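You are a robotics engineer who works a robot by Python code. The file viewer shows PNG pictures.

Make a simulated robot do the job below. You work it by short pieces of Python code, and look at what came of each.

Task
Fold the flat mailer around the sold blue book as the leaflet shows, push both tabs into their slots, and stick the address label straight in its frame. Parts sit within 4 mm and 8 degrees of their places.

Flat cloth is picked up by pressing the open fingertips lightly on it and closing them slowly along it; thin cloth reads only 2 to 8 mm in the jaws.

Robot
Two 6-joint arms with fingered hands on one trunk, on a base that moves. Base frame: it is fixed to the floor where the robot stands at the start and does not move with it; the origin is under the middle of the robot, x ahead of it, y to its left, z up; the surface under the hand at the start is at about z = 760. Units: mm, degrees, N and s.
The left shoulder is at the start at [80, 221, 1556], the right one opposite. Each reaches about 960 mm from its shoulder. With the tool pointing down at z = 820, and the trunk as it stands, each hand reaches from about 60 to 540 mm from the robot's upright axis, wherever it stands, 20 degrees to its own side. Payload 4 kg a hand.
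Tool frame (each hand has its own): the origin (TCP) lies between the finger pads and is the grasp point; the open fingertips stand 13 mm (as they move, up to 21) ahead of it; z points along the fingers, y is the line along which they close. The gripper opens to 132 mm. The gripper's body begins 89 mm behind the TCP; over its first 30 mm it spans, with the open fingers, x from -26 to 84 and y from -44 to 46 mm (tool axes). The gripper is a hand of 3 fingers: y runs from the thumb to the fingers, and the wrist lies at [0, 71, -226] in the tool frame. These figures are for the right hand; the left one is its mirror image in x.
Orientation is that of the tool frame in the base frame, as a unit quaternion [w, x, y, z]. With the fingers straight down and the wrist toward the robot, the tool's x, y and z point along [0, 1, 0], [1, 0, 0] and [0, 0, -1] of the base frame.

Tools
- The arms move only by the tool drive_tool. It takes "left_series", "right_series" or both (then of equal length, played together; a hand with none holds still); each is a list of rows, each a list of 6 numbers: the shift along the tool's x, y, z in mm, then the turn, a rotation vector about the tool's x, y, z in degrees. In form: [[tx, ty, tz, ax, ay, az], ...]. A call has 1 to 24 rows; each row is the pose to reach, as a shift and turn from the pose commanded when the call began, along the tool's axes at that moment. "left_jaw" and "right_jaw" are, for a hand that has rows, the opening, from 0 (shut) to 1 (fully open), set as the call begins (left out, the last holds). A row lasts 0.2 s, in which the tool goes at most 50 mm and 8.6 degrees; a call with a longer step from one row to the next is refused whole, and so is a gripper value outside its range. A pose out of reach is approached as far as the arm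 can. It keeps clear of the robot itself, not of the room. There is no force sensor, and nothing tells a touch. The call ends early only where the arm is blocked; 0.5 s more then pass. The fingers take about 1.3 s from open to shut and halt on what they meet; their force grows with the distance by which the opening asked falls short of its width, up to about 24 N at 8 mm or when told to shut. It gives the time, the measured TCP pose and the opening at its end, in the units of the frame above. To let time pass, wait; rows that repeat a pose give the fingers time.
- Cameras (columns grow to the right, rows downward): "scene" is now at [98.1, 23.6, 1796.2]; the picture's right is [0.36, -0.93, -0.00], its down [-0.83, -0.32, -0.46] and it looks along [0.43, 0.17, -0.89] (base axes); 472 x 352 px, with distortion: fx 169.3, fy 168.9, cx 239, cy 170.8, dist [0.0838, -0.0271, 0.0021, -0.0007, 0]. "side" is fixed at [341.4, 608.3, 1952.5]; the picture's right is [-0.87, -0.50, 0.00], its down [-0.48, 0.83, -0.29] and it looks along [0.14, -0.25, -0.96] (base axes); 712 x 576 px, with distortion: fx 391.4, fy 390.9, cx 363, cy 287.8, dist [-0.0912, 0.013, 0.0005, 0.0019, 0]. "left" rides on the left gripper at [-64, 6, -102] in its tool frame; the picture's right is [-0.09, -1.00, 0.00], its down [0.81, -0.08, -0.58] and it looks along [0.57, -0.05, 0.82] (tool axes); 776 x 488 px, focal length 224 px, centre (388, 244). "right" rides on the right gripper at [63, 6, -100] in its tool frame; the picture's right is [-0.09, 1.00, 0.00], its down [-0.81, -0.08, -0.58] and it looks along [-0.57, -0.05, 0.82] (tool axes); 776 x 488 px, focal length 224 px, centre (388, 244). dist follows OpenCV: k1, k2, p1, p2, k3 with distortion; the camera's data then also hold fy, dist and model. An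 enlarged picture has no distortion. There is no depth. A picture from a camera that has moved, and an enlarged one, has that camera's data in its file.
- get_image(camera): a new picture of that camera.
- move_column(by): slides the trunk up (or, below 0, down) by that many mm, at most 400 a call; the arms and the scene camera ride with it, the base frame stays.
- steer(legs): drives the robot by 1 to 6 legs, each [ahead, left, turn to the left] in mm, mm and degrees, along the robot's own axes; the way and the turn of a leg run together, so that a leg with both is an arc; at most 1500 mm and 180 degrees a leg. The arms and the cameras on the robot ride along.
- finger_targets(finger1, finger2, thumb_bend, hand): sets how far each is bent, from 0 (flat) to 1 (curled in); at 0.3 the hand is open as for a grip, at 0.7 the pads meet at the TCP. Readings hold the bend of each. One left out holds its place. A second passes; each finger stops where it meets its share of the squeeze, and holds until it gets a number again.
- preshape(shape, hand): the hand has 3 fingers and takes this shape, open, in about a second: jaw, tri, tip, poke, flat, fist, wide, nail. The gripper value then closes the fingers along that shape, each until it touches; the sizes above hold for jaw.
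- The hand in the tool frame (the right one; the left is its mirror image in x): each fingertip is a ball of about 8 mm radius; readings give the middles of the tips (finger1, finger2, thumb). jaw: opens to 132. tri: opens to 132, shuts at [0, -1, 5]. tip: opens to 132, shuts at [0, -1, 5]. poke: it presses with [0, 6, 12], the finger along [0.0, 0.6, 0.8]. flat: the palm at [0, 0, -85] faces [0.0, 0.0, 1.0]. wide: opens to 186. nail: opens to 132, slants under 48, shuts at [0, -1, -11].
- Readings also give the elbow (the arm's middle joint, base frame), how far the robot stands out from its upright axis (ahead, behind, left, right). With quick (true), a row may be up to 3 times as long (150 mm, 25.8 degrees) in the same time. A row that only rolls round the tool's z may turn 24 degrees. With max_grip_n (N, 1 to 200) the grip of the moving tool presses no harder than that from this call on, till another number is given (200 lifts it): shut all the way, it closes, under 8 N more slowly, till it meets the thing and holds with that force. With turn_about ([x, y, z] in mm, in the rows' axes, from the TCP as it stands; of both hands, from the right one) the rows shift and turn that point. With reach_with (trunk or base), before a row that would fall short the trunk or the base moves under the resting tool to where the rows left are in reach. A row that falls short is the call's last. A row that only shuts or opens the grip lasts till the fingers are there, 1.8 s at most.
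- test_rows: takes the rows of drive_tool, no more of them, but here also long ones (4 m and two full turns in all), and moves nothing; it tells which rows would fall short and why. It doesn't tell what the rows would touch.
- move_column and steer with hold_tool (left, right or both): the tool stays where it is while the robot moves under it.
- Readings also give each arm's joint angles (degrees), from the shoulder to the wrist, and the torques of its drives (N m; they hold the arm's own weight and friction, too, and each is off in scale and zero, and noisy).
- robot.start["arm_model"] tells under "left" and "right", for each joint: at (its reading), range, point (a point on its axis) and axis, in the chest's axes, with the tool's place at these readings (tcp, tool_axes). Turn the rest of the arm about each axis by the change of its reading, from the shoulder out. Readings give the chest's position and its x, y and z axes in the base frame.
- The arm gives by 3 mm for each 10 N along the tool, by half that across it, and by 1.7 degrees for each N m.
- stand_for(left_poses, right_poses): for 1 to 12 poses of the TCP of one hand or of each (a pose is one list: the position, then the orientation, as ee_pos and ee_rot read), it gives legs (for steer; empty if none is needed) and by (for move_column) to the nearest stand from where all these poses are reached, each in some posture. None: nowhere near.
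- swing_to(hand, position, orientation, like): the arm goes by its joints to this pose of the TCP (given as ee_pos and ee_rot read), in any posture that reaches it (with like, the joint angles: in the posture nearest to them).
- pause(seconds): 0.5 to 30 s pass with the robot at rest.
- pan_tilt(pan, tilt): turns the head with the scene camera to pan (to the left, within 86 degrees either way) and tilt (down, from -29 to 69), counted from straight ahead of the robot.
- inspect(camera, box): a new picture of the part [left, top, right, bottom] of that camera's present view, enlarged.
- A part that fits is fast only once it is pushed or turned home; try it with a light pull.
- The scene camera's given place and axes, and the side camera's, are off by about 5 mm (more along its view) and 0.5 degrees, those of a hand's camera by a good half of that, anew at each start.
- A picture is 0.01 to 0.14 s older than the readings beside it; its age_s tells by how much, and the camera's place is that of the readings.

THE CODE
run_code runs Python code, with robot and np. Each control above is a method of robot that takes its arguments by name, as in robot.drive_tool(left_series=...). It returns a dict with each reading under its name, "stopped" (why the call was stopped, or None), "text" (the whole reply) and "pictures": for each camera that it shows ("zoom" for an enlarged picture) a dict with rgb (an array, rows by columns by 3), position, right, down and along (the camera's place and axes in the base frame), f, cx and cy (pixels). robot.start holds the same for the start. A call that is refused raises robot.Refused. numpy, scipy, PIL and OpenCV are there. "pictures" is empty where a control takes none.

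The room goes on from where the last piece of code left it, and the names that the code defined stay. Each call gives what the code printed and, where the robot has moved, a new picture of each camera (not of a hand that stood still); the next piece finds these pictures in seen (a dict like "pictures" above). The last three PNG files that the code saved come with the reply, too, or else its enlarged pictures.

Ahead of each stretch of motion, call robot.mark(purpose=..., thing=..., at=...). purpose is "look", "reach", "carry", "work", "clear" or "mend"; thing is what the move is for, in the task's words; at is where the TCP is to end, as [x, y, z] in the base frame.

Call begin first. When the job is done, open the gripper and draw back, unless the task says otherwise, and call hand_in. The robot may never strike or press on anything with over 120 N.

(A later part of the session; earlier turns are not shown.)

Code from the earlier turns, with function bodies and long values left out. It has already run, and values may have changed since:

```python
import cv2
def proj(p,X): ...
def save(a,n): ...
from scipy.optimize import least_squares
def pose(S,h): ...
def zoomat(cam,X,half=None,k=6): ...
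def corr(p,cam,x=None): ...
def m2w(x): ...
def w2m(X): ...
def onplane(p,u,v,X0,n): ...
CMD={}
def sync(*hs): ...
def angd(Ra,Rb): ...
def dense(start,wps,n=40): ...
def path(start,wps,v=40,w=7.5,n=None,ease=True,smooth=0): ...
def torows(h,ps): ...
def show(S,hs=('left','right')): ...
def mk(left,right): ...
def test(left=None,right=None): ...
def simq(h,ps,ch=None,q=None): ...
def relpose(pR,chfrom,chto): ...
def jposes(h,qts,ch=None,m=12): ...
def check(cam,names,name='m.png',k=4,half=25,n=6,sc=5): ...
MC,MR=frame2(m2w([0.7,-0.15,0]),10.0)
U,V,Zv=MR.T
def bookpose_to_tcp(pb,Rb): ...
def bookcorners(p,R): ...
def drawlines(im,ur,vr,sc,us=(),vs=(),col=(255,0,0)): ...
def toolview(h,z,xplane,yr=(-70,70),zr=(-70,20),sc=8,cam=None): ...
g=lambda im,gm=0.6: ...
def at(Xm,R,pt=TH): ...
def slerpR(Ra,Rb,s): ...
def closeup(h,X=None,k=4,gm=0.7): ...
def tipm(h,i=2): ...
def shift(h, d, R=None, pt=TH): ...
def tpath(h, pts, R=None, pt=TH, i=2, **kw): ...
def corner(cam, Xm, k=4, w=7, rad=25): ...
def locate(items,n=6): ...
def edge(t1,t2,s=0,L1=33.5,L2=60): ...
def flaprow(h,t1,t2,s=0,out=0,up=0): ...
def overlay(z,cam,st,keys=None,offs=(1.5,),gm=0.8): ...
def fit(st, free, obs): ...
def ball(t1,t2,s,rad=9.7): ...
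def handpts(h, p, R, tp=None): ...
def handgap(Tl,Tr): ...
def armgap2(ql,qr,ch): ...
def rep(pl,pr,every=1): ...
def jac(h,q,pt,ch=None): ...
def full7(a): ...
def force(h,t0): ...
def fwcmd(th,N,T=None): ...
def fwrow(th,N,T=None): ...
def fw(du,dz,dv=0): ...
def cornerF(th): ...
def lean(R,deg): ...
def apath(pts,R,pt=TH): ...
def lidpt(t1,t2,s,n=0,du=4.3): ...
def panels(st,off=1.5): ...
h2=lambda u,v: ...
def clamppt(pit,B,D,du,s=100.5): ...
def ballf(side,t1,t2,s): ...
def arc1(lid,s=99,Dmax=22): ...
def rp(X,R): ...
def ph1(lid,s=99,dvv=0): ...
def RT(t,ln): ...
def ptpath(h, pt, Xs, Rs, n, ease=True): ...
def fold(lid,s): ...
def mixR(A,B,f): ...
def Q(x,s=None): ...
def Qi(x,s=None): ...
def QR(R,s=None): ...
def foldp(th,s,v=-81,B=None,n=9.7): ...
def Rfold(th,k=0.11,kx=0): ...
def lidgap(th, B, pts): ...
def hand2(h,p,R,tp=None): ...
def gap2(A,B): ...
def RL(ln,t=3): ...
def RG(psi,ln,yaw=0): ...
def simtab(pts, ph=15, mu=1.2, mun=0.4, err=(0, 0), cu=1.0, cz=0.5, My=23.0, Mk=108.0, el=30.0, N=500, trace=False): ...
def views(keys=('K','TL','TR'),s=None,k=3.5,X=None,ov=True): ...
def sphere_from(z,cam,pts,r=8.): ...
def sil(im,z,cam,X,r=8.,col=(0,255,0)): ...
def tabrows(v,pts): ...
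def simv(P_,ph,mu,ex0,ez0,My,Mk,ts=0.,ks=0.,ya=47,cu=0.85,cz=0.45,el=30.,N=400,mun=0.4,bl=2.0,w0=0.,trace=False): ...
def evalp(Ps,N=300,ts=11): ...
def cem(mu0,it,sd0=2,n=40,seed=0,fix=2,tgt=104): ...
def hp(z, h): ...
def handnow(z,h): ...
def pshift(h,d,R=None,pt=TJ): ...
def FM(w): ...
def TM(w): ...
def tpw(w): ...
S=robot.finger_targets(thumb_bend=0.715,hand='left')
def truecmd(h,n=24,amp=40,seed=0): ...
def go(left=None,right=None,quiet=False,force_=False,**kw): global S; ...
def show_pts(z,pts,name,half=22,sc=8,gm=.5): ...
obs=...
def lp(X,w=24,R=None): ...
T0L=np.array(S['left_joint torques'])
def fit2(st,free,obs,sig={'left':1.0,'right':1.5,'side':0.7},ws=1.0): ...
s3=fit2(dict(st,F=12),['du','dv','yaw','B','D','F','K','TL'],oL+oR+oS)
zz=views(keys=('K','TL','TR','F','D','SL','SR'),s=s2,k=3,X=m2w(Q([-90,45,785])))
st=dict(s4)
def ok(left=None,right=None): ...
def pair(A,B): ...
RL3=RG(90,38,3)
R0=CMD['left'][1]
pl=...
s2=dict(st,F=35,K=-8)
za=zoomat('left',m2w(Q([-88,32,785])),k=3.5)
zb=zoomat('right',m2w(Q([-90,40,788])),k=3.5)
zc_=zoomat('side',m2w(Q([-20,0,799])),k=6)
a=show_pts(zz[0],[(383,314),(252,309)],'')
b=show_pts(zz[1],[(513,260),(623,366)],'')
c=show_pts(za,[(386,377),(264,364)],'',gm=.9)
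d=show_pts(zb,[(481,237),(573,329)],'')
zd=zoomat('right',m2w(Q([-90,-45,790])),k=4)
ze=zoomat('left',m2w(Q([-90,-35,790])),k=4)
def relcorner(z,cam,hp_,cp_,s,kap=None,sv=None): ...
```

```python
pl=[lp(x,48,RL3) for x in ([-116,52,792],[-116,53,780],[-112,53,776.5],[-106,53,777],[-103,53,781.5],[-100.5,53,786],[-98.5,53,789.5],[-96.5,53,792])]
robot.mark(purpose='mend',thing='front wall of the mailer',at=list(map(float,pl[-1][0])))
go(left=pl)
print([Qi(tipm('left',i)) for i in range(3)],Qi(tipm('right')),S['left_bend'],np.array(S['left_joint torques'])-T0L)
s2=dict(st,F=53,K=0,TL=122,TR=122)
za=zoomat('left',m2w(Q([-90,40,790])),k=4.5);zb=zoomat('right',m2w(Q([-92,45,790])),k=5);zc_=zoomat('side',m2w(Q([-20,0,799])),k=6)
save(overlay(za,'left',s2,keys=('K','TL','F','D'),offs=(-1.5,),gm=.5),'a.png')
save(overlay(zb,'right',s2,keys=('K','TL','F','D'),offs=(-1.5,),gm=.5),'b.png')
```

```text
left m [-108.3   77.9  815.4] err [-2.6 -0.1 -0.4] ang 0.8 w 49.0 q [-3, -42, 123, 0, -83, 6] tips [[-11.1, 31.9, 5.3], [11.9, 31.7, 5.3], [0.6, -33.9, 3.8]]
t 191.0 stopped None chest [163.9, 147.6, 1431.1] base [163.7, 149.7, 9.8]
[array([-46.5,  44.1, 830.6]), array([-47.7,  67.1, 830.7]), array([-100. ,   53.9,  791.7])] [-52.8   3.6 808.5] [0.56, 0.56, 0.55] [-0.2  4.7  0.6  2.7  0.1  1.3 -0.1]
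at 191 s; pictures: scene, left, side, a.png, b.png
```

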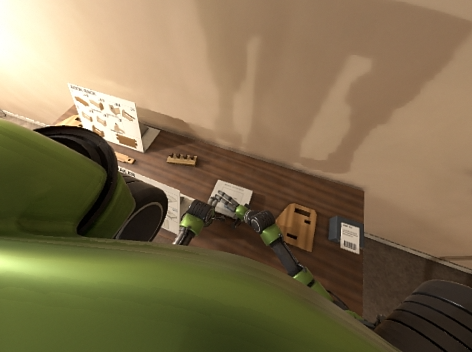

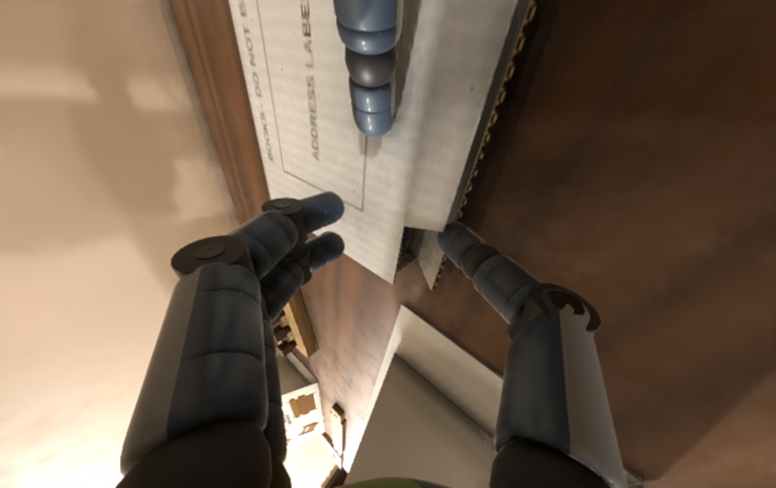

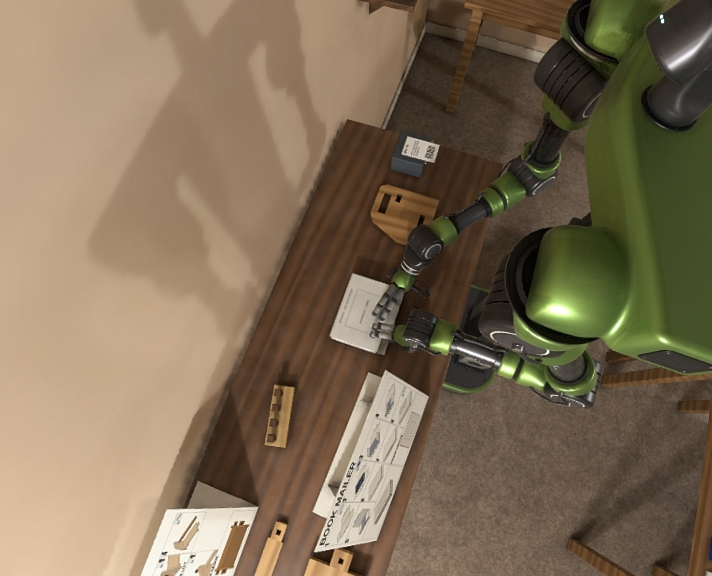

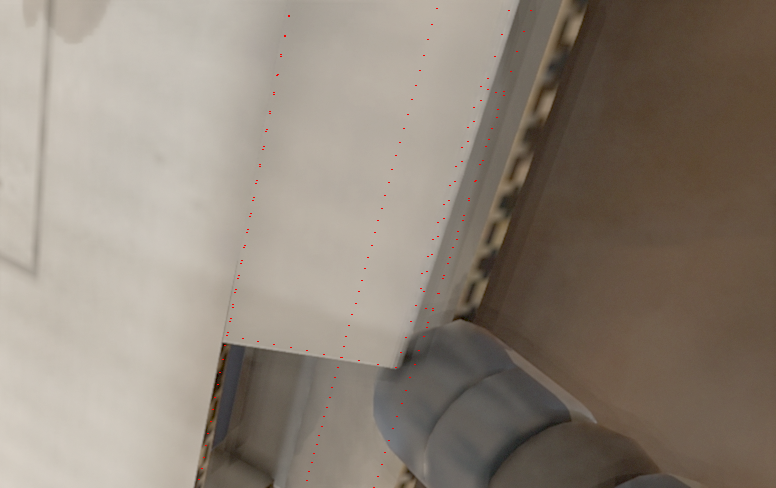

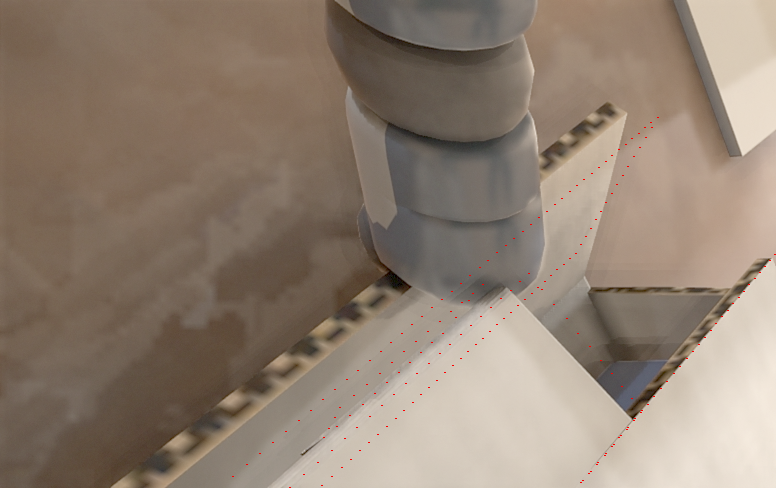

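```python
zd=zoomat('right',m2w(Q([-92,22,790])),k=6);ze=zoomat('right',m2w(Q([-92,-32,790])),k=4.5)
save(np.vstack([g(zd['rgb'],.7),g(ze['rgb'],.7)]),'a.png')
print(relcorner(zb,'right',(633,420),(505,286),st,sv=(22.2,-5.9)))
print(relcorner(za,'left',(223,342),(402,369),st,sv=(22.9,-6.6)))
save(np.hstack([show_pts(zb,[(302,455),(505,286),(627,112)],'',gm=.8)]),'b.png')
```

```text
(array([-73. ,  53.4, 798.8]), array([4.9]), array([-0.6, -4.5]))
(array([-72.7,  57.1, 798.8]), array([3.3]), array([1.4, 1.4]))
at 191 s; pictures: a.png, b.png
```

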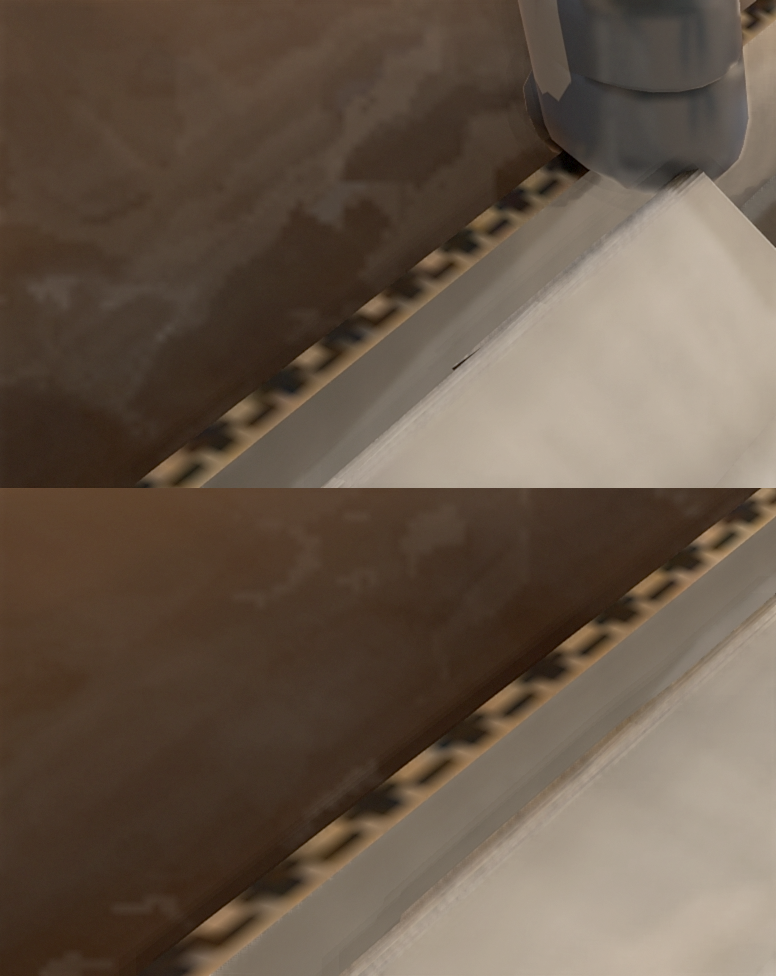

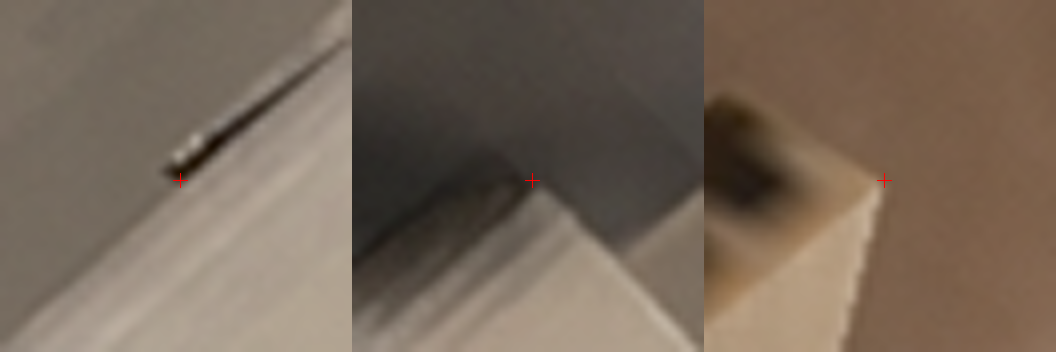

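```python
z179=obs[2][0]
def tabfit(z,hp_,tp_,s,kap,Kz=797.3):
    zc=corr(z,'right');H=Qi(w2m(onplane(zc,hp_[0]+.5,hp_[1]+.5,np.array([0,0,Kz+1.5]),Zv)),s)
    def pt(T,dv):
        a=np.radians(kap);b=np.radians(kap+T);K_=H+[0,0,-1.5]
        return K_+22*np.array([-np.cos(a),0,-np.sin(a)])+9*np.array([-np.cos(b),0,-np.sin(b)])+1.5*np.array([-np.sin(b),0,np.cos(b)])+[0,-35+dv,0]
    r=least_squares(lambda x: proj(zc,m2w(Q(pt(*x),s)))-np.array(tp_)-.5,[110.,0]);return np.round(r.x,1),np.round(H,1),np.round(Qi(w2m(zc['position']),s),0)
s179=dict(st,du=-37.2,dv=27,yaw=3.8)
for kap in (0,4.4,9):
    print(kap,'179s',tabfit(z179,(542.5,384.5),(250.5,416),s179,kap),'183s',tabfit(zz[1],(623,367.5),(344,403),dict(s3,du=-36.5,yaw=3),kap),'now',tabfit(zb,(633,420),(301,453.5),st,kap),sep='\n   ')
save(np.hstack([show_pts(zz[1],[(344,403)],'',half=40,sc=6,gm=.7),show_pts(z179,[(250.5,416)],'',half=40,sc=6,gm=.7),show_pts(zb,[(301,453.5)],'',half=40,sc=6,gm=.7)]),'b.png')
```

```text
0
   179s
   (array([112.9,  -0.2]), array([-75. ,  53.3, 798.8]), array([-151.,  -62.,  906.]))
   183s
   (array([118.4,  -0.9]), array([-74.9,  53.4, 798.8]), array([-149.,  -64.,  907.]))
   now
   (array([120.9,  -0.9]), array([-73. ,  53.4, 798.8]), array([-148.,  -67.,  905.]))
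4.4
   179s
   (array([112.8,   0.8]), array([-75. ,  53.3, 798.8]), array([-151.,  -62.,  906.]))
   183s
   (array([118.1,   0.1]), array([-74.9,  53.4, 798.8]), array([-149.,  -64.,  907.]))
   now
   (array([120.7,   0.1]), array([-73. ,  53.4, 798.8]), array([-148.,  -67.,  905.]))
9
   179s
   (array([111.8,   1.9]), array([-75. ,  53.3, 798.8]), array([-151.,  -62.,  906.]))
   183s
   (array([117. ,   1.1]), array([-74.9,  53.4, 798.8]), array([-149.,  -64.,  907.]))
   now
   (array([119.8,   1.2]), array([-73. ,  53.4, 798.8]), array([-148.,  -67.,  905.]))
at 191 s; pictures: b.png
```

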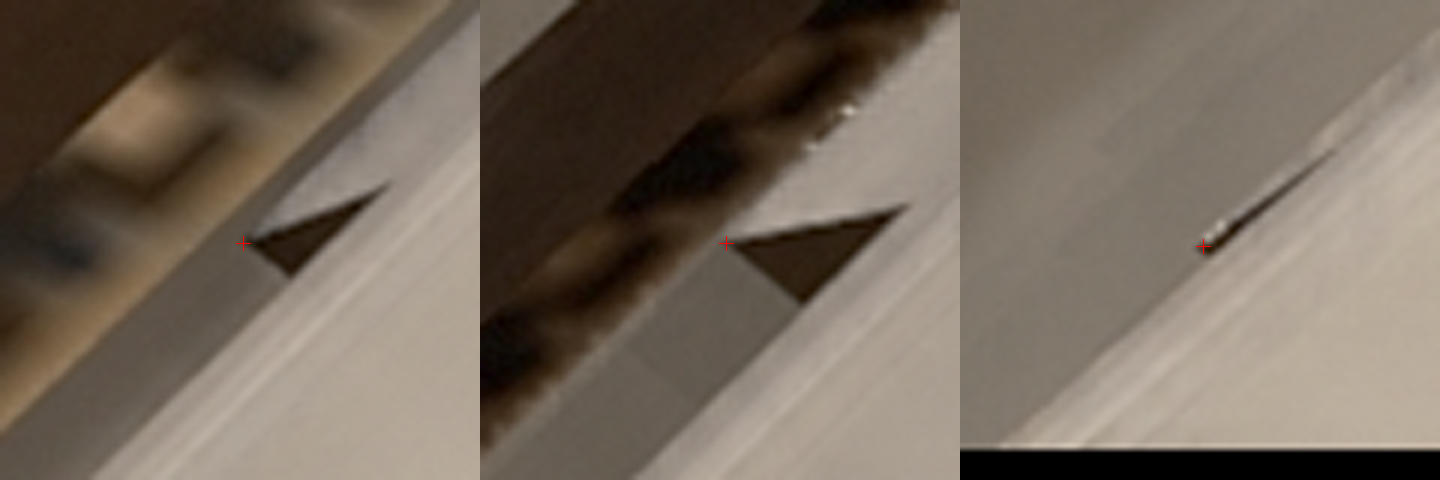

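```python
pl=[lp(x,48,RL3) for x in ([-100,49,792.5],[-96,46.5,792.5],[-94.5,46,795],[-94.5,46,800],[-93,46,806],[-89.5,46,811.5],[-85,46,816])]
print([round(gap2(hand2('left',*p_,tpw(48)),hand2('right',*pose(S,'right')))) for p_ in pl])
robot.mark(purpose='mend',thing='tuck flap of the mailer',at=list(map(float,pl[-1][0])))
go(left=pl)
print([Qi(tipm('left',i)) for i in range(3)],Qi(tipm('right')),S['left_bend'],np.array(S['left_joint torques'])-T0L)
s2=dict(st,F=31,K=-50,TL=117,TR=117)
za=zoomat('left',m2w(Q([-85,30,805])),k=3.2);zb=zoomat('right',m2w(Q([-88,35,803])),k=4)
save(overlay(za,'left',s2,keys=('K','TL','F','D'),offs=(-1.5,),gm=.6),'a.png')
save(overlay(zb,'right',s2,keys=('K','TL','F','D'),offs=(-1.5,),gm=.6),'b.png')
```

```text
[13, 12, 12, 12, 13, 16, 13]
left m [-102.    71.8  837.7] err [-7.8  0.6 -2.1] ang 1.5 w 52.5 q [-6, -42, 127, 0, -88, 9] tips [[-11.1, 31.9, 5.3], [11.9, 31.7, 5.3], [1.0, -38.2, 5.5]]
t 193.2 stopped None chest [162.7, 147.1, 1432.4] base [163.6, 149.7, 9.8]
[array([-40.1,  37.8, 852.5]), array([-41.2,  60.8, 852.6]), array([-96.5,  48.2, 810.4])] [-54.2   5.4 809.6] [0.56, 0.56, 0.53] [-0.5 10.8  0.2  6.7 -0.3  3.7 -0.1]
at 193 s; pictures: scene, left, side, a.png, b.png
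```

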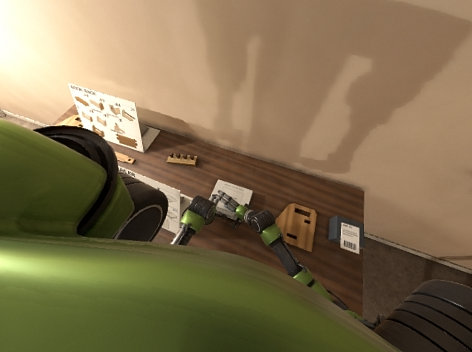

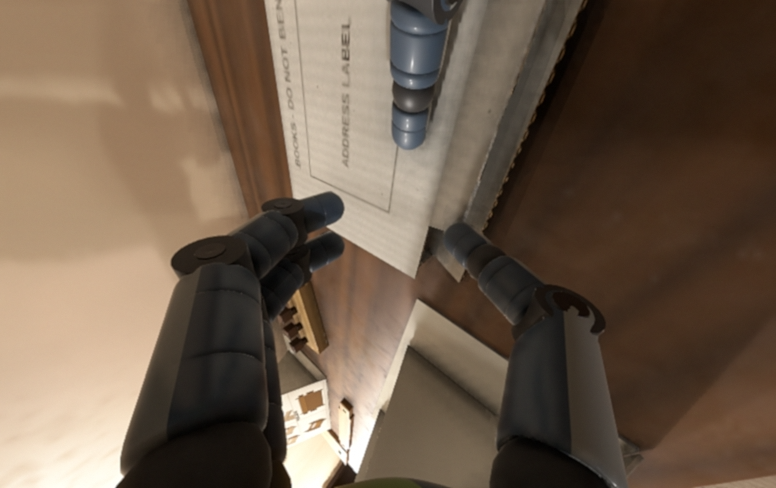

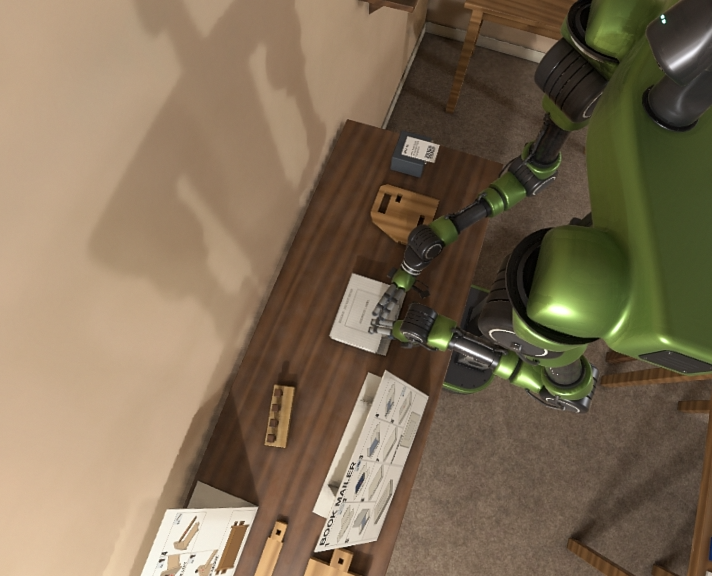

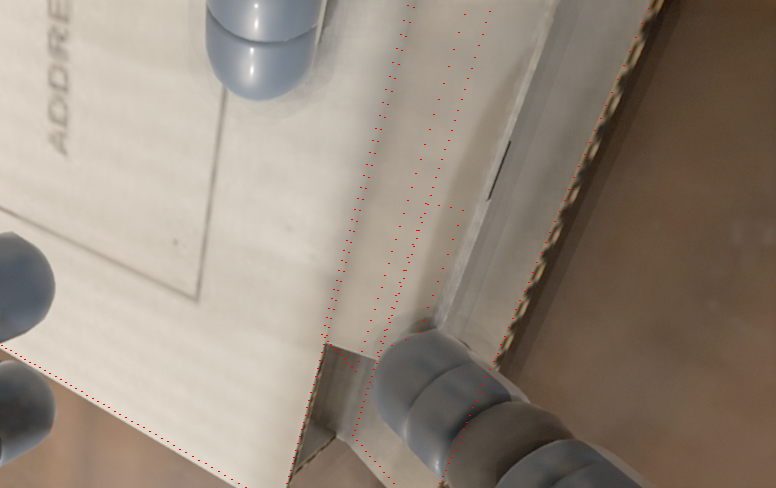

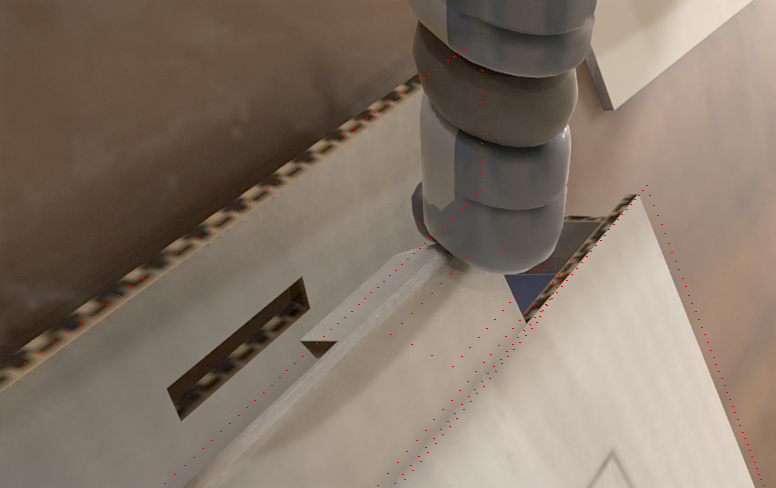

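```python
oL=[(za,'left','K',3,-1.5,326,343),(za,'left','D',2,-1.5,288,484)][:1]
oR=[(zb,'right','K',3,-1.5,526,323),(zb,'right','D',2,-1.5,638,194),(zb,'right','TL',1,-1.5,301,341),(zb,'right','TL',2,-1.5,395,254),(zb,'right','SL',2,1.5,302,277),(zb,'right','SL',1,1.5,167,389),(zb,'right','SL',0,1.5,181,420),(zb,'right','SL',3,1.5,310,308)]
zc_=zoomat('side',m2w(Q([-20,0,799])),k=6)
s5=fit2(dict(st,F=31,K=-12,TL=117),['du','dv','yaw','F','K','TL','D'],oL+oR)
zd=zoomat('right',m2w(Q([-90,-45,798])),k=4)
save(np.vstack([overlay(zb,'right',s5,keys=('K','TL','F','D','SL'),offs=(-1.5,),gm=.6),overlay(zd,'right',dict(s5,TR=s5['TL']),keys=('K','TR','F','D','SR'),offs=(-1.5,),gm=.6)]),'a.png')
save(show_pts(zb,[(301,341),(395,254),(526,323),(638,194)],''),'b.png')
```

```text
{'du': (-33.1, 0.9), 'dv': (24.4, 1.0), 'yaw': (0.5, 0.2), 'F': (30.9, 1.4), 'K': (-17.7, 1.3), 'TL': (126.7, 1.8), 'D': (96.7, 0.2)} cam offs {'left': [-0.5, 0.7, 0.2], 'right': [1.2, -1.6, -1.8]}
res/sig [-0.  -0.2  0.4  1.9 -0.2 -1.  -0.4 -0.4  0.3  0.5  0.7 -0.6  0.6 -0.7 -0.6  0.  -0.6 -0. ]
{'K': [[-72.8, 797.6], [-93.8, 804.2]], 'TL': [[-93.8, 804.2], [-90.8, 795.7]], 'F': [[-72.3, 761.5], [-100.5, 778.3]]}
at 193 s; pictures: a.png, b.png
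```

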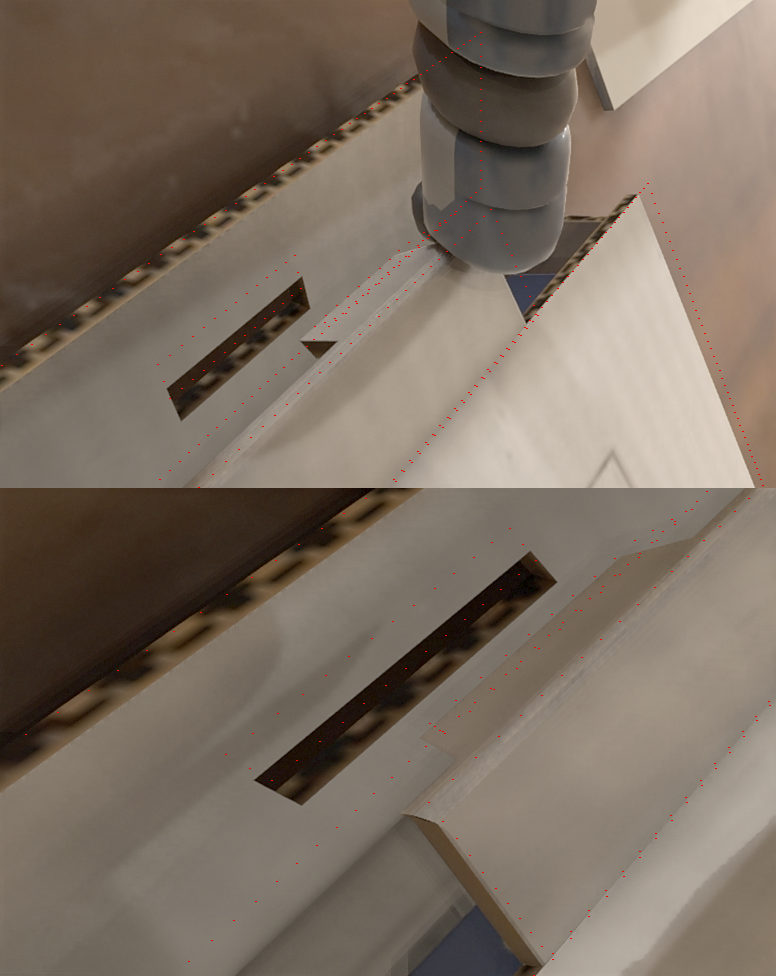

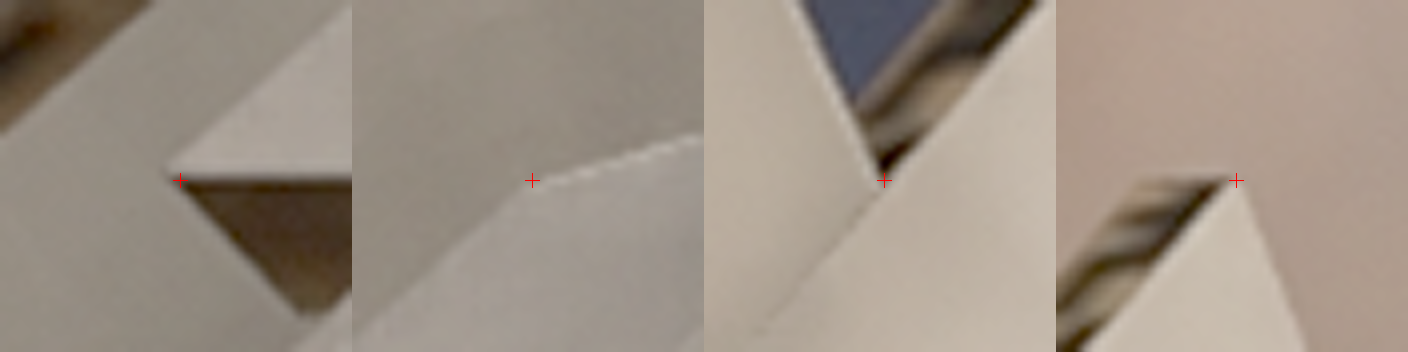

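```python
st=dict(st,du=-32.6,dv=24.7,yaw=0.6,F=31)
Rn=hand2('right',*pose(S,'right'))
tpn=[[-12,30,-11.8],[12,30,-11.8],[0,-31,-11.8]];THL=np.array([0,-31,-11.8])
for ln in (40,44,48):
  for yw in (3,0):
    R_=RG(90,ln,yw);pl=[at(Q(x),R_,THL) for x in ([-114,43,795],[-108,41,786],[-96,41,782],[-84,41,783],[-84,41,791],[-96,41,791],[-112,55,785],[-114,73,772])]
    print(ln,yw,ok(pl),[round(gap2(hand2('left',*p_,tpn),Rn)) for p_ in pl])
R_=RG(90,42,3)
P1=lp([-112,46,806],48,R_)
print('open',round(gap2(hand2('left',*P1,tpw(132)),Rn)),[np.round(Qi(w2m(P1[0]+P1[1]@t))) for t in tpw(132)],ok([P1]))
```

```text
40 3 OK [8, 11, 13, 16, 14, 12, 23, 43]
40 0 OK [9, 12, 11, 16, 17, 12, 24, 41]
44 3 OK [9, 11, 14, 18, 16, 11, 24, 44]
44 0 row 8 (row 8: the arm would meet the robot's body; short by 7.0 mm and 0.0 degrees; the la [11, 13, 12, 16, 15, 11, 26, 42]
48 3 row 8 (row 8: the arm would meet the robot's body; short by 4.0 mm and 0.0 degrees; the la [11, 13, 15, 18, 14, 11, 26, 45]
48 0 row 8 (row 8: the arm would meet the robot's body; short by 10.0 mm and 0.0 degrees; no cl [14, 15, 14, 16, 14, 12, 28, 43]
open 8 [array([-31.,  38., 877.]), array([-32.,  62., 877.]), array([-143.,   44.,  778.])] OK
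at 193 s; pictures: scene, side
```

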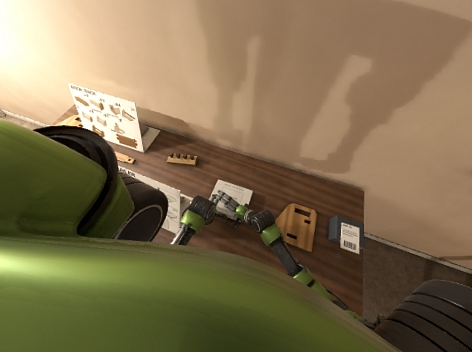

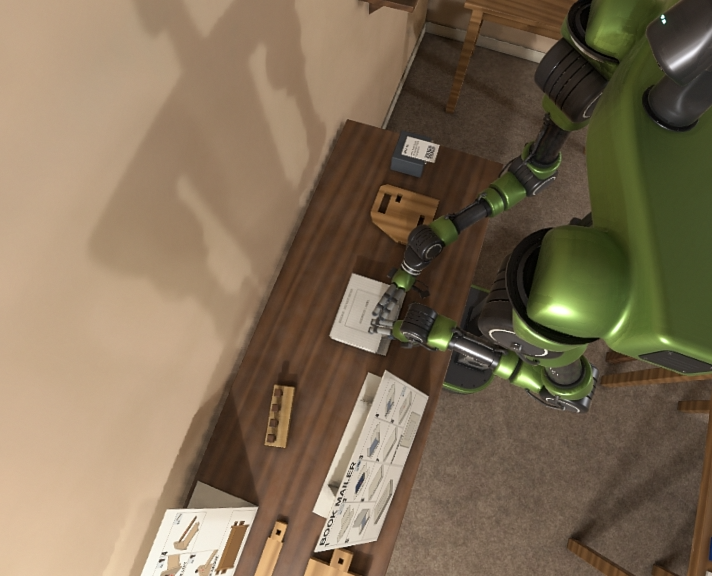

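```python
RL4=RG(90,44,3)
pl=[lp([-97,46,812],48,mixR(RL3,RL4,.3)),lp([-108,46,806],48,mixR(RL3,RL4,.8)),lp([-113,46,800],48,RL4)]
robot.mark(purpose='mend',thing='tabs of the mailer',at=list(map(float,pl[-1][0])))
go(left=pl)
print([Qi(tipm('left',i)) for i in range(3)],Qi(tipm('right')),S['left_bend'],np.array(S['left_joint torques'])-T0L)
s2=dict(st,F=31,K=-5,TL=120,TR=120)
za=zoomat('left',m2w(Q([-88,28,795])),k=4);zb=zoomat('right',m2w(Q([-88,40,795])),k=4)
save(overlay(za,'left',s2,keys=('K','TL','F','D'),offs=(-1.5,),gm=.7),'a.png')
save(overlay(zb,'right',s2,keys=('K','TL','F','D'),offs=(-1.5,),gm=.6),'b.png')
```

```text
left m [-126.3   73.5  825.9] err [-1.2  2.6 -0.2] ang 0.6 w 46.8 q [-11, -49, 125, -1, -72, 15] tips [[-11.1, 31.9, 5.3], [11.9, 31.7, 5.3], [0.2, -31.8, 3.6]]
t 194.7 stopped None chest [163.6, 146.5, 1431.1] base [163.9, 149.8, 9.8]
[array([-66. ,  39.7, 844.1]), array([-67.2,  62.7, 844.1]), array([-113.6,   49.2,  801.3])] [-52.3   3.5 809.3] [0.56, 0.56, 0.56] [-0.2 -0.2  0.1 -0.2  0.   0.1 -0. ]
at 195 s; pictures: scene, left, side, a.png, b.png
```

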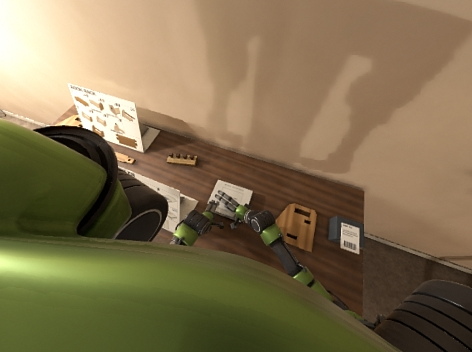

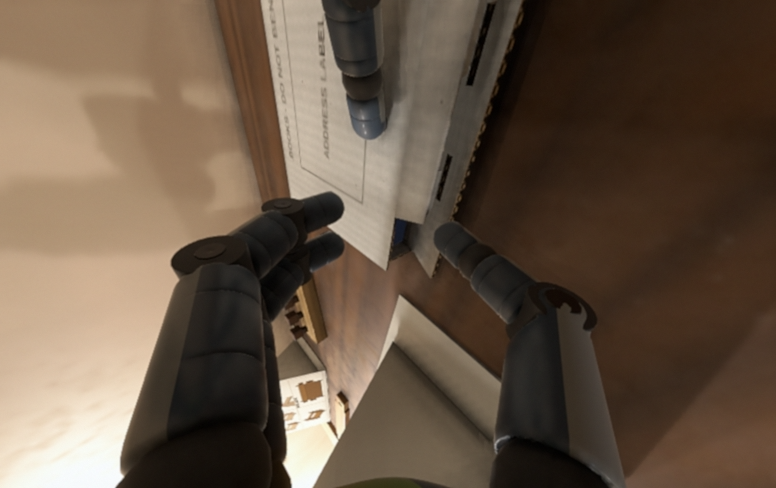

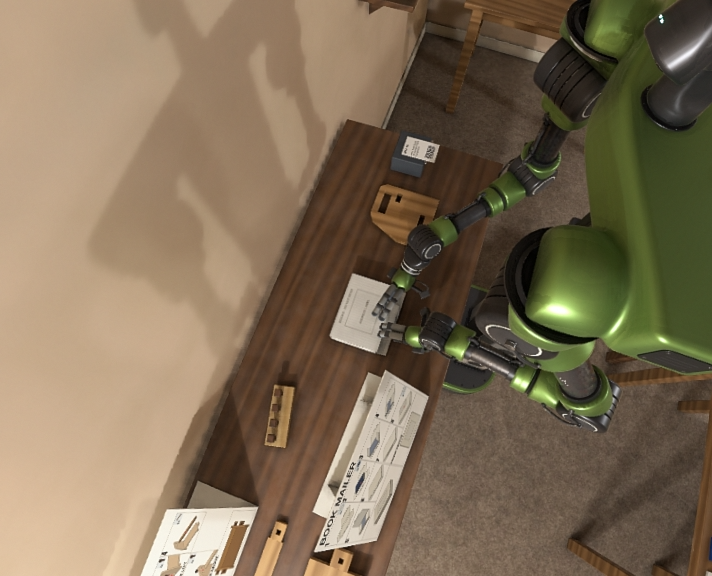

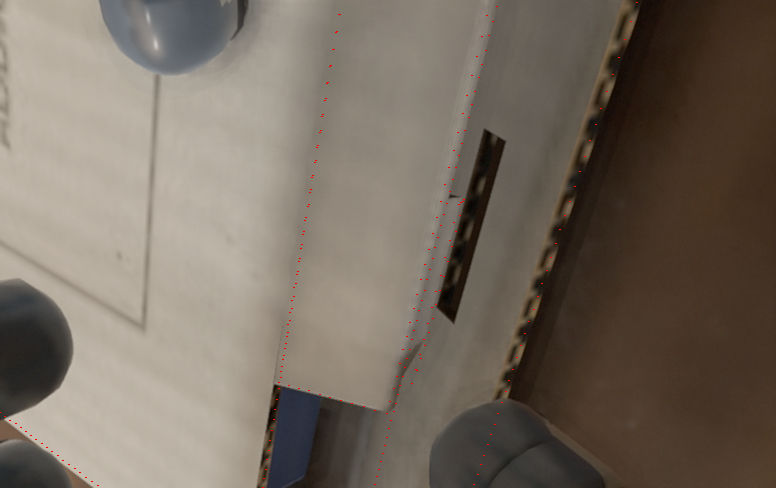

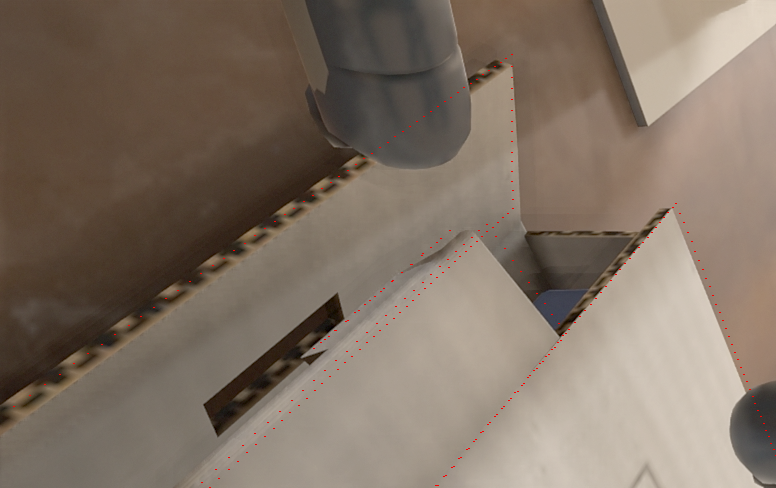

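```python
oL=[(za,'left','K',3,-1.5,274,384),(za,'left','TL',1,-1.5,461,196),(za,'left','TL',2,-1.5,423,340),(za,'left','SL',1,1.5,505,142),(za,'left','SL',2,1.5,454,323),(za,'left','SL',0,1.5,485,129),(za,'left','SL',3,1.5,437,305)]
oR=[(zb,'right','K',3,-1.5,560,340),(zb,'right','D',2,-1.5,671,207),(zb,'right','TL',1,-1.5,301,357),(zb,'right','SL',2,1.5,338,293),(zb,'right','SL',1,1.5,204,404),(zb,'right','SL',0,1.5,217,436),(zb,'right','F',2,1.5,512,66)]
s5=fit2(dict(st,F=31,K=-4,TL=120),['du','dv','yaw','F','K','TL','B','D'],oL+oR)
print(tabfit(zb,(560,340),(301,357),st,s5['K']))
def margins(s):
    P_=panels(dict(s,du=0,dv=0,yaw=0),0);K_=P_['K'][0][[0,2]]
    o=panels(dict(s,du=0,dv=0,yaw=0),-1.5)['TL'][1][[0,2]];i=panels(dict(s,du=0,dv=0,yaw=0),1.5)['TL'][1][[0,2]]
    print('d outer/inner',np.linalg.norm(o-K_).round(1),np.linalg.norm(i-K_).round(1),'radius from wall hinge',np.linalg.norm(o-[-72.3,761.5]).round(1),np.linalg.norm(i-[-72.3,761.5]).round(1),o,i)
margins(s5)
save(np.vstack([show_pts(za,[(274,384),(461,196),(423,340),(437,305)],'',gm=.8),show_pts(zb,[(560,340),(301,357),(405,272),(470,230)],'',gm=.8)]),'b.png')
```

```text
{'du': (-31.5, 0.9), 'dv': (24.7, 0.9), 'yaw': (0.8, 0.2), 'F': (28.1, 1.0), 'K': (-0.7, 1.2), 'TL': (118.2, 1.7), 'B': (84.2, 0.5), 'D': (96.1, 0.5)} cam offs {'left': [-0.2, 0.1, 0.4], 'right': [0.4, -0.2, -1.6]}
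res/sig [-0.1 -1.1  0.3 -0.   0.3  0.9  0.3  0.1  0.5 -0.3 -1.   0.1 -0.2  0.3  0.3 -1.2 -0.1  0.3  0.2  0.8 -1.1 -0.4 -0.3 -0.1  0.5  0.4  0.7  0. ]
{'K': [[-73.3, 797.5], [-95.3, 797.7]], 'TL': [[-95.3, 797.7], [-91.1, 789.7]], 'F': [[-72.3, 761.5], [-101.2, 776.9]]}
(array([118.7,   0.8]), array([-72.8,  53.8, 798.8]), array([-148.,  -67.,  905.]))
d outer/inner 20.9 17.9 radius from wall hinge 34.1 33.8 [-92.4 789. ] [-89.8 790.4]
at 195 s; pictures: b.png
```

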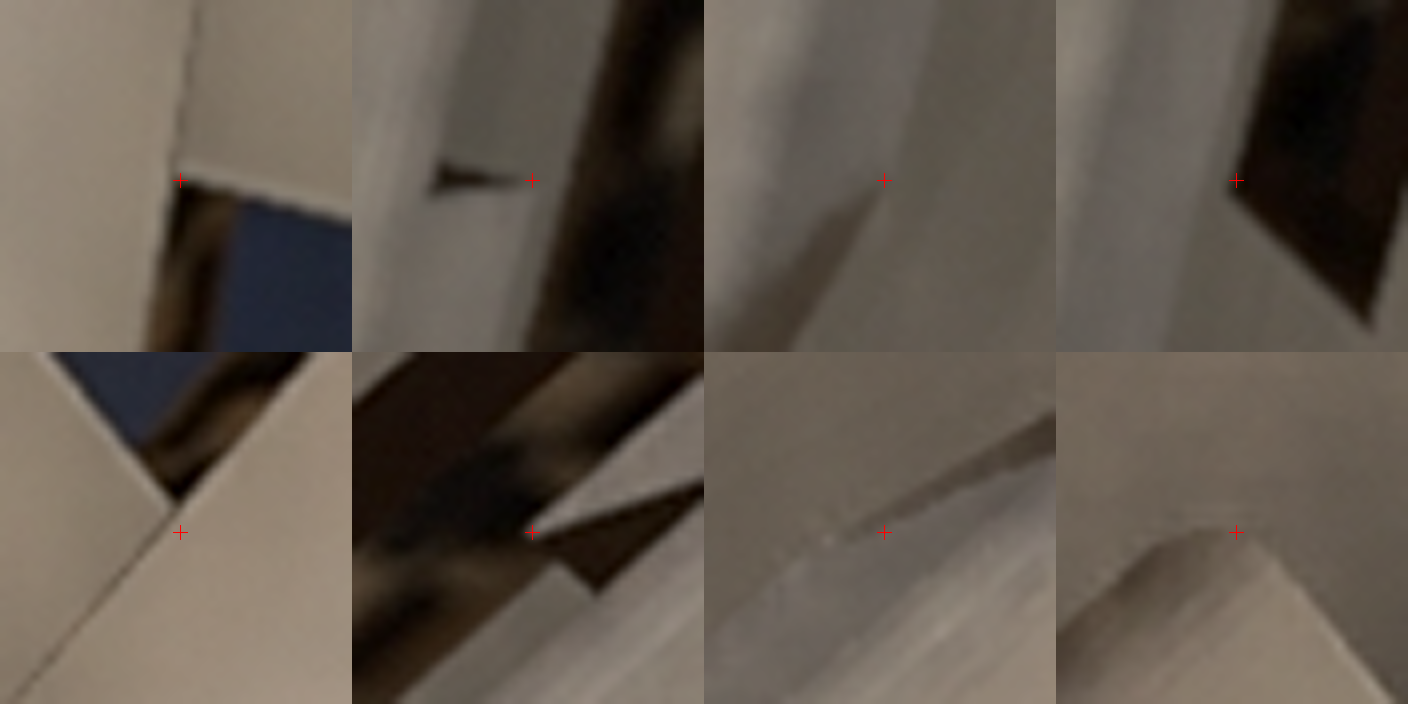

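```python
st=dict(s5,TR=s5['TL'],du=-32,dv=24.7,yaw=0.7);RL4=RG(90,44,3)
THL=np.array([0,-31,-11.8])
def lh(X,R=None): return at(Q(X),RL4 if R is None else R,THL)
robot.mark(purpose='mend',thing='tabs of the mailer',at=list(map(float,lh([-112,41,792])[0])))
S=robot.preshape(shape='nail',hand='left')
print(S['left_fingertips'],S['left_grip_width'],[Qi(tipm('left',i)) for i in range(3)])
c,n,e=truecmd('left',n=30,amp=15);print(n,(c[0]-CMD['left'][0])@MR,angd(c[1],CMD['left'][1]))
print(Qi(w2m(CMD['left'][0]+CMD['left'][1]@THL)))
```

```text
[[-11.7, 72.5, 6.0], [12.1, 72.8, 5.9], [0.0, -74.5, 4.1]] 130.1 [array([-36.5,  40.3, 872. ]), array([-37.4,  64.1, 872.4]), array([-144.2,   48. ,  771.5])]
30 [-0.   0.1  0.3] 0.76322478935653
[-123.    45.7  813.1]
at 196 s; pictures: scene, left, side
```

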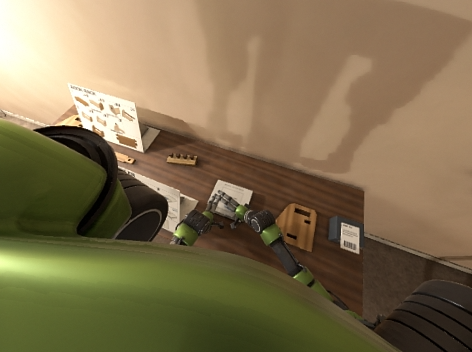

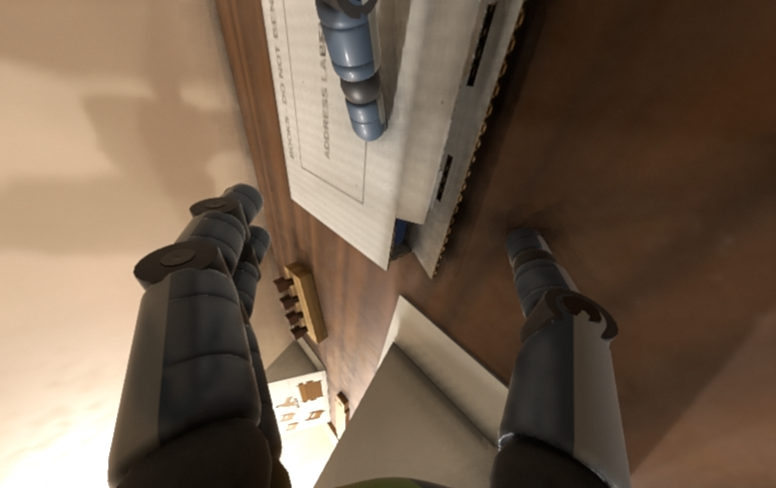

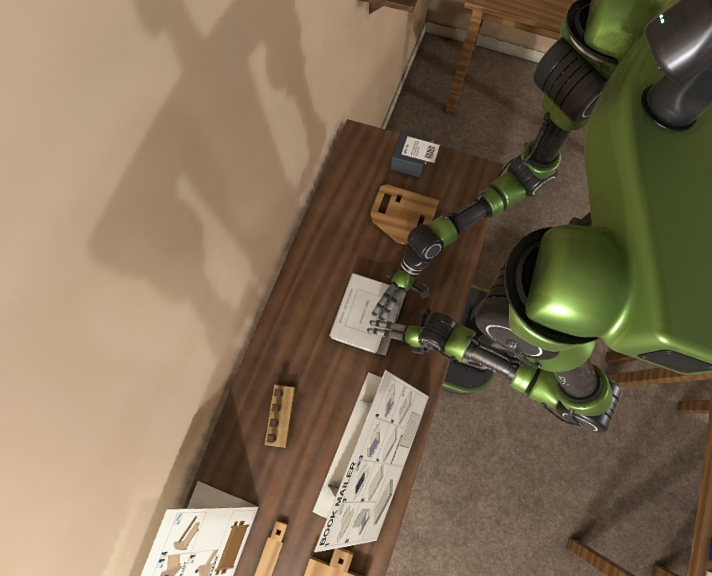

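```python
pl=[lh(x) for x in ([-122,45,813],[-120,44,812],[-118,43,809],[-115,42,803],[-112,41,797],[-110,41,793])]
go(left=pl,left_jaw=42/132)
print([Qi(tipm('left',i)) for i in range(3)],Qi(tipm('right')),S['left_bend'],np.array(S['left_joint torques'])-T0L)
zb=zoomat('right',m2w(Q([-112,42,795])),k=3);za=zoomat('left',m2w(Q([-118,42,795])),k=2.6)
def mark3(z,cam,pts,gm=.6,im=None):
    im=g(z['rgb'],gm).copy() if im is None else im;zc=corr(z,cam)
    for X,r in pts:
        Xw=m2w(Q(X));c=proj(zc,Xw);rr=r*zc['f']/((Xw-zc['position'])@zc['along']);cv2.circle(im,(int(c[0]),int(c[1])),max(1,int(rr)),(0,255,0),1)
    return im
T_=Qi(tipm('left'));pts=[(T_,8)]+[(T_+[-d*np.cos(np.radians(a)),0,-d*np.sin(np.radians(a))],.4) for a in (-20,0,20) for d in (10,20,30)]
save(np.vstack([mark3(za,'left',pts,.45),mark3(zb,'right',pts)]),'a.png')
```

```text
left m [-112.6   67.4  805.8] err [-0.6  1.1 -0.2] ang 0.6 w 42.8 q [-13, -46, 121, -2, -71, 17] tips [[-11.8, 30.3, -10.9], [12.8, 30.1, -9.6], [-0.2, -30.9, -11.0]]
t 197.4 stopped None chest [163.5, 146.5, 1431.1] base [163.7, 149.7, 9.8]
[array([-65.3,  32.3, 834.6]), array([-65.6,  56.9, 833.7]), array([-109.9,   42.3,  792.3])] [-52.7   5.  807.7] [0.6, 0.6, 0.48] [ 0.2  1.   0.1  0.2  0.   0.1 -0.1]
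at 197 s; pictures: scene, left, side, a.png
```

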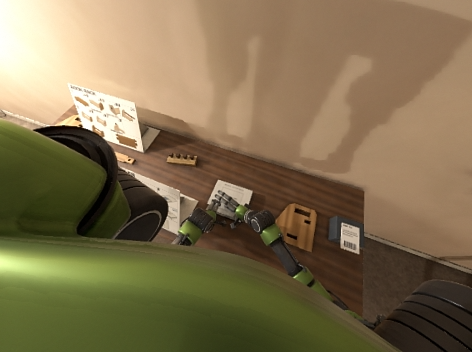

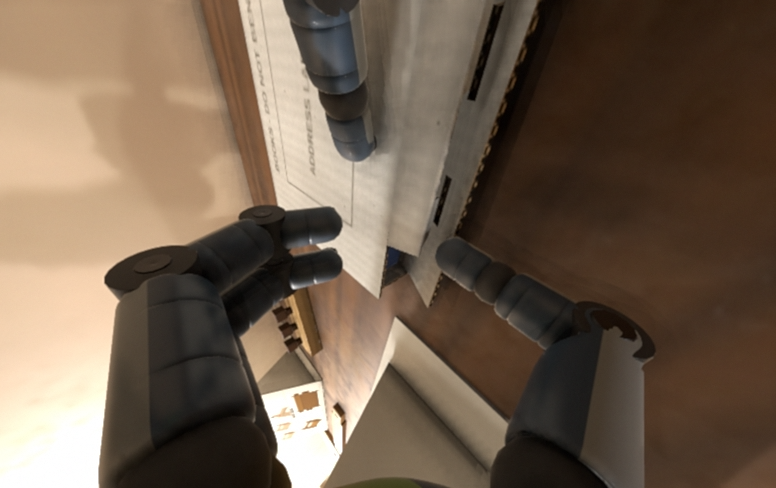

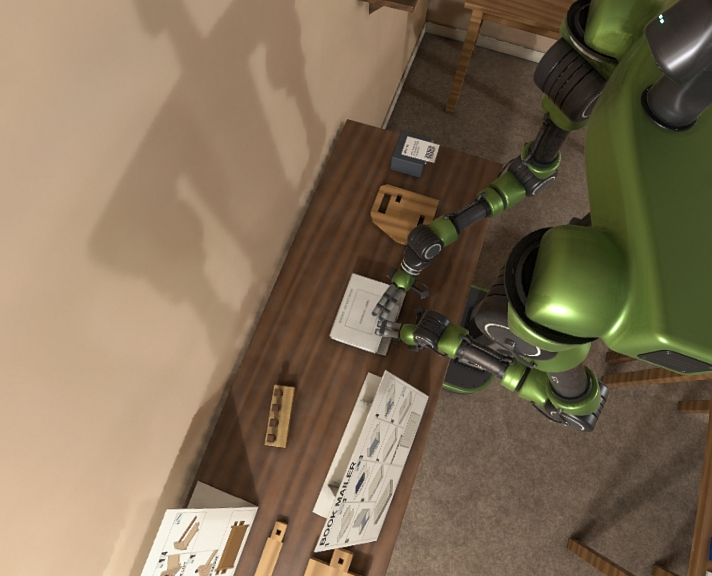

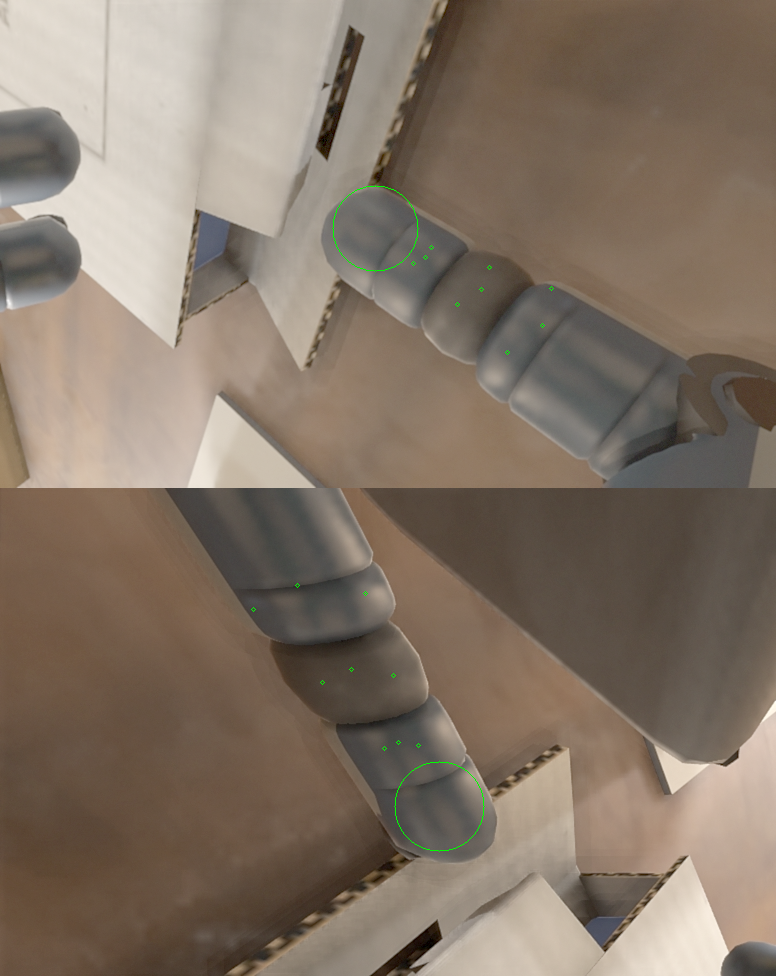

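```python
pl=[lh(x) for x in ([-104,39,788.5],[-100,37.5,785],[-97,37,781],[-91,37,779.5],[-84,37,779.5],[-84,37,784],[-85,37,788],[-86,37,791.5])]
pr=[pshift('right',[0,0,-d]) for d in (0,0,0,0,1,2,3,3)]
print([round(gap2(hand2('left',*p_,tpn),Rn)) for p_ in pl])
robot.mark(purpose='mend',thing='tabs of the mailer',at=list(map(float,pl[-1][0])))
go(left=pl,right=pr)
print([Qi(tipm('left',i)) for i in range(3)],Qi(tipm('right')),S['left_bend'],np.array(S['left_joint torques'])-T0L)
def tablook(s,k=4.5):
    global za,zb
    za=zoomat('left',m2w(Q([-88,28,797])),k=k);zb=zoomat('right',m2w(Q([-88,38,797])),k=k)
    save(overlay(za,'left',s,keys=('K','TL','D'),offs=(-1.5,),gm=.7),'a.png')
    save(overlay(zb,'right',s,keys=('K','TL','D'),offs=(-1.5,),gm=.7),'b.png')
tablook(dict(st,K=-17))
```

```text
[9, 10, 10, 10, 13, 15, 14, 12]
left m [-89.7  63.7 802.2] err [-1.7  1.1 -2.3] ang 0.7 w 46.2 q [-12, -42, 119, -2, -73, 16] tips [[-11.8, 30.3, -10.9], [11.6, 28.9, -11.3], [-1.0, -32.4, -11.4]]
right m [-85.5  37.2 881.9] err [ 2.1  1.6 14.2] ang 1.1 w 129.9 q [-51, -18, 103, 19, -50, -33] tips [[11.8, 73.8, 4.6], [-12.3, 73.8, 4.6], [0.4, -71.5, 4.9]]
t 199.7 stopped None chest [163.2, 146.0, 1431.0] base [163.7, 149.7, 9.8]
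[array([-42.6,  28.3, 831.1]), array([-44.9,  51.7, 830.5]), array([-88.4,  37.4, 787.8])] [-55.    3.8 810.9] [0.61, 0.61, 0.48] [-0.6  3.5 -0.1  3.8 -0.5  1.1  0. ]
at 200 s; pictures: scene, left, side, a.png, b.png
```

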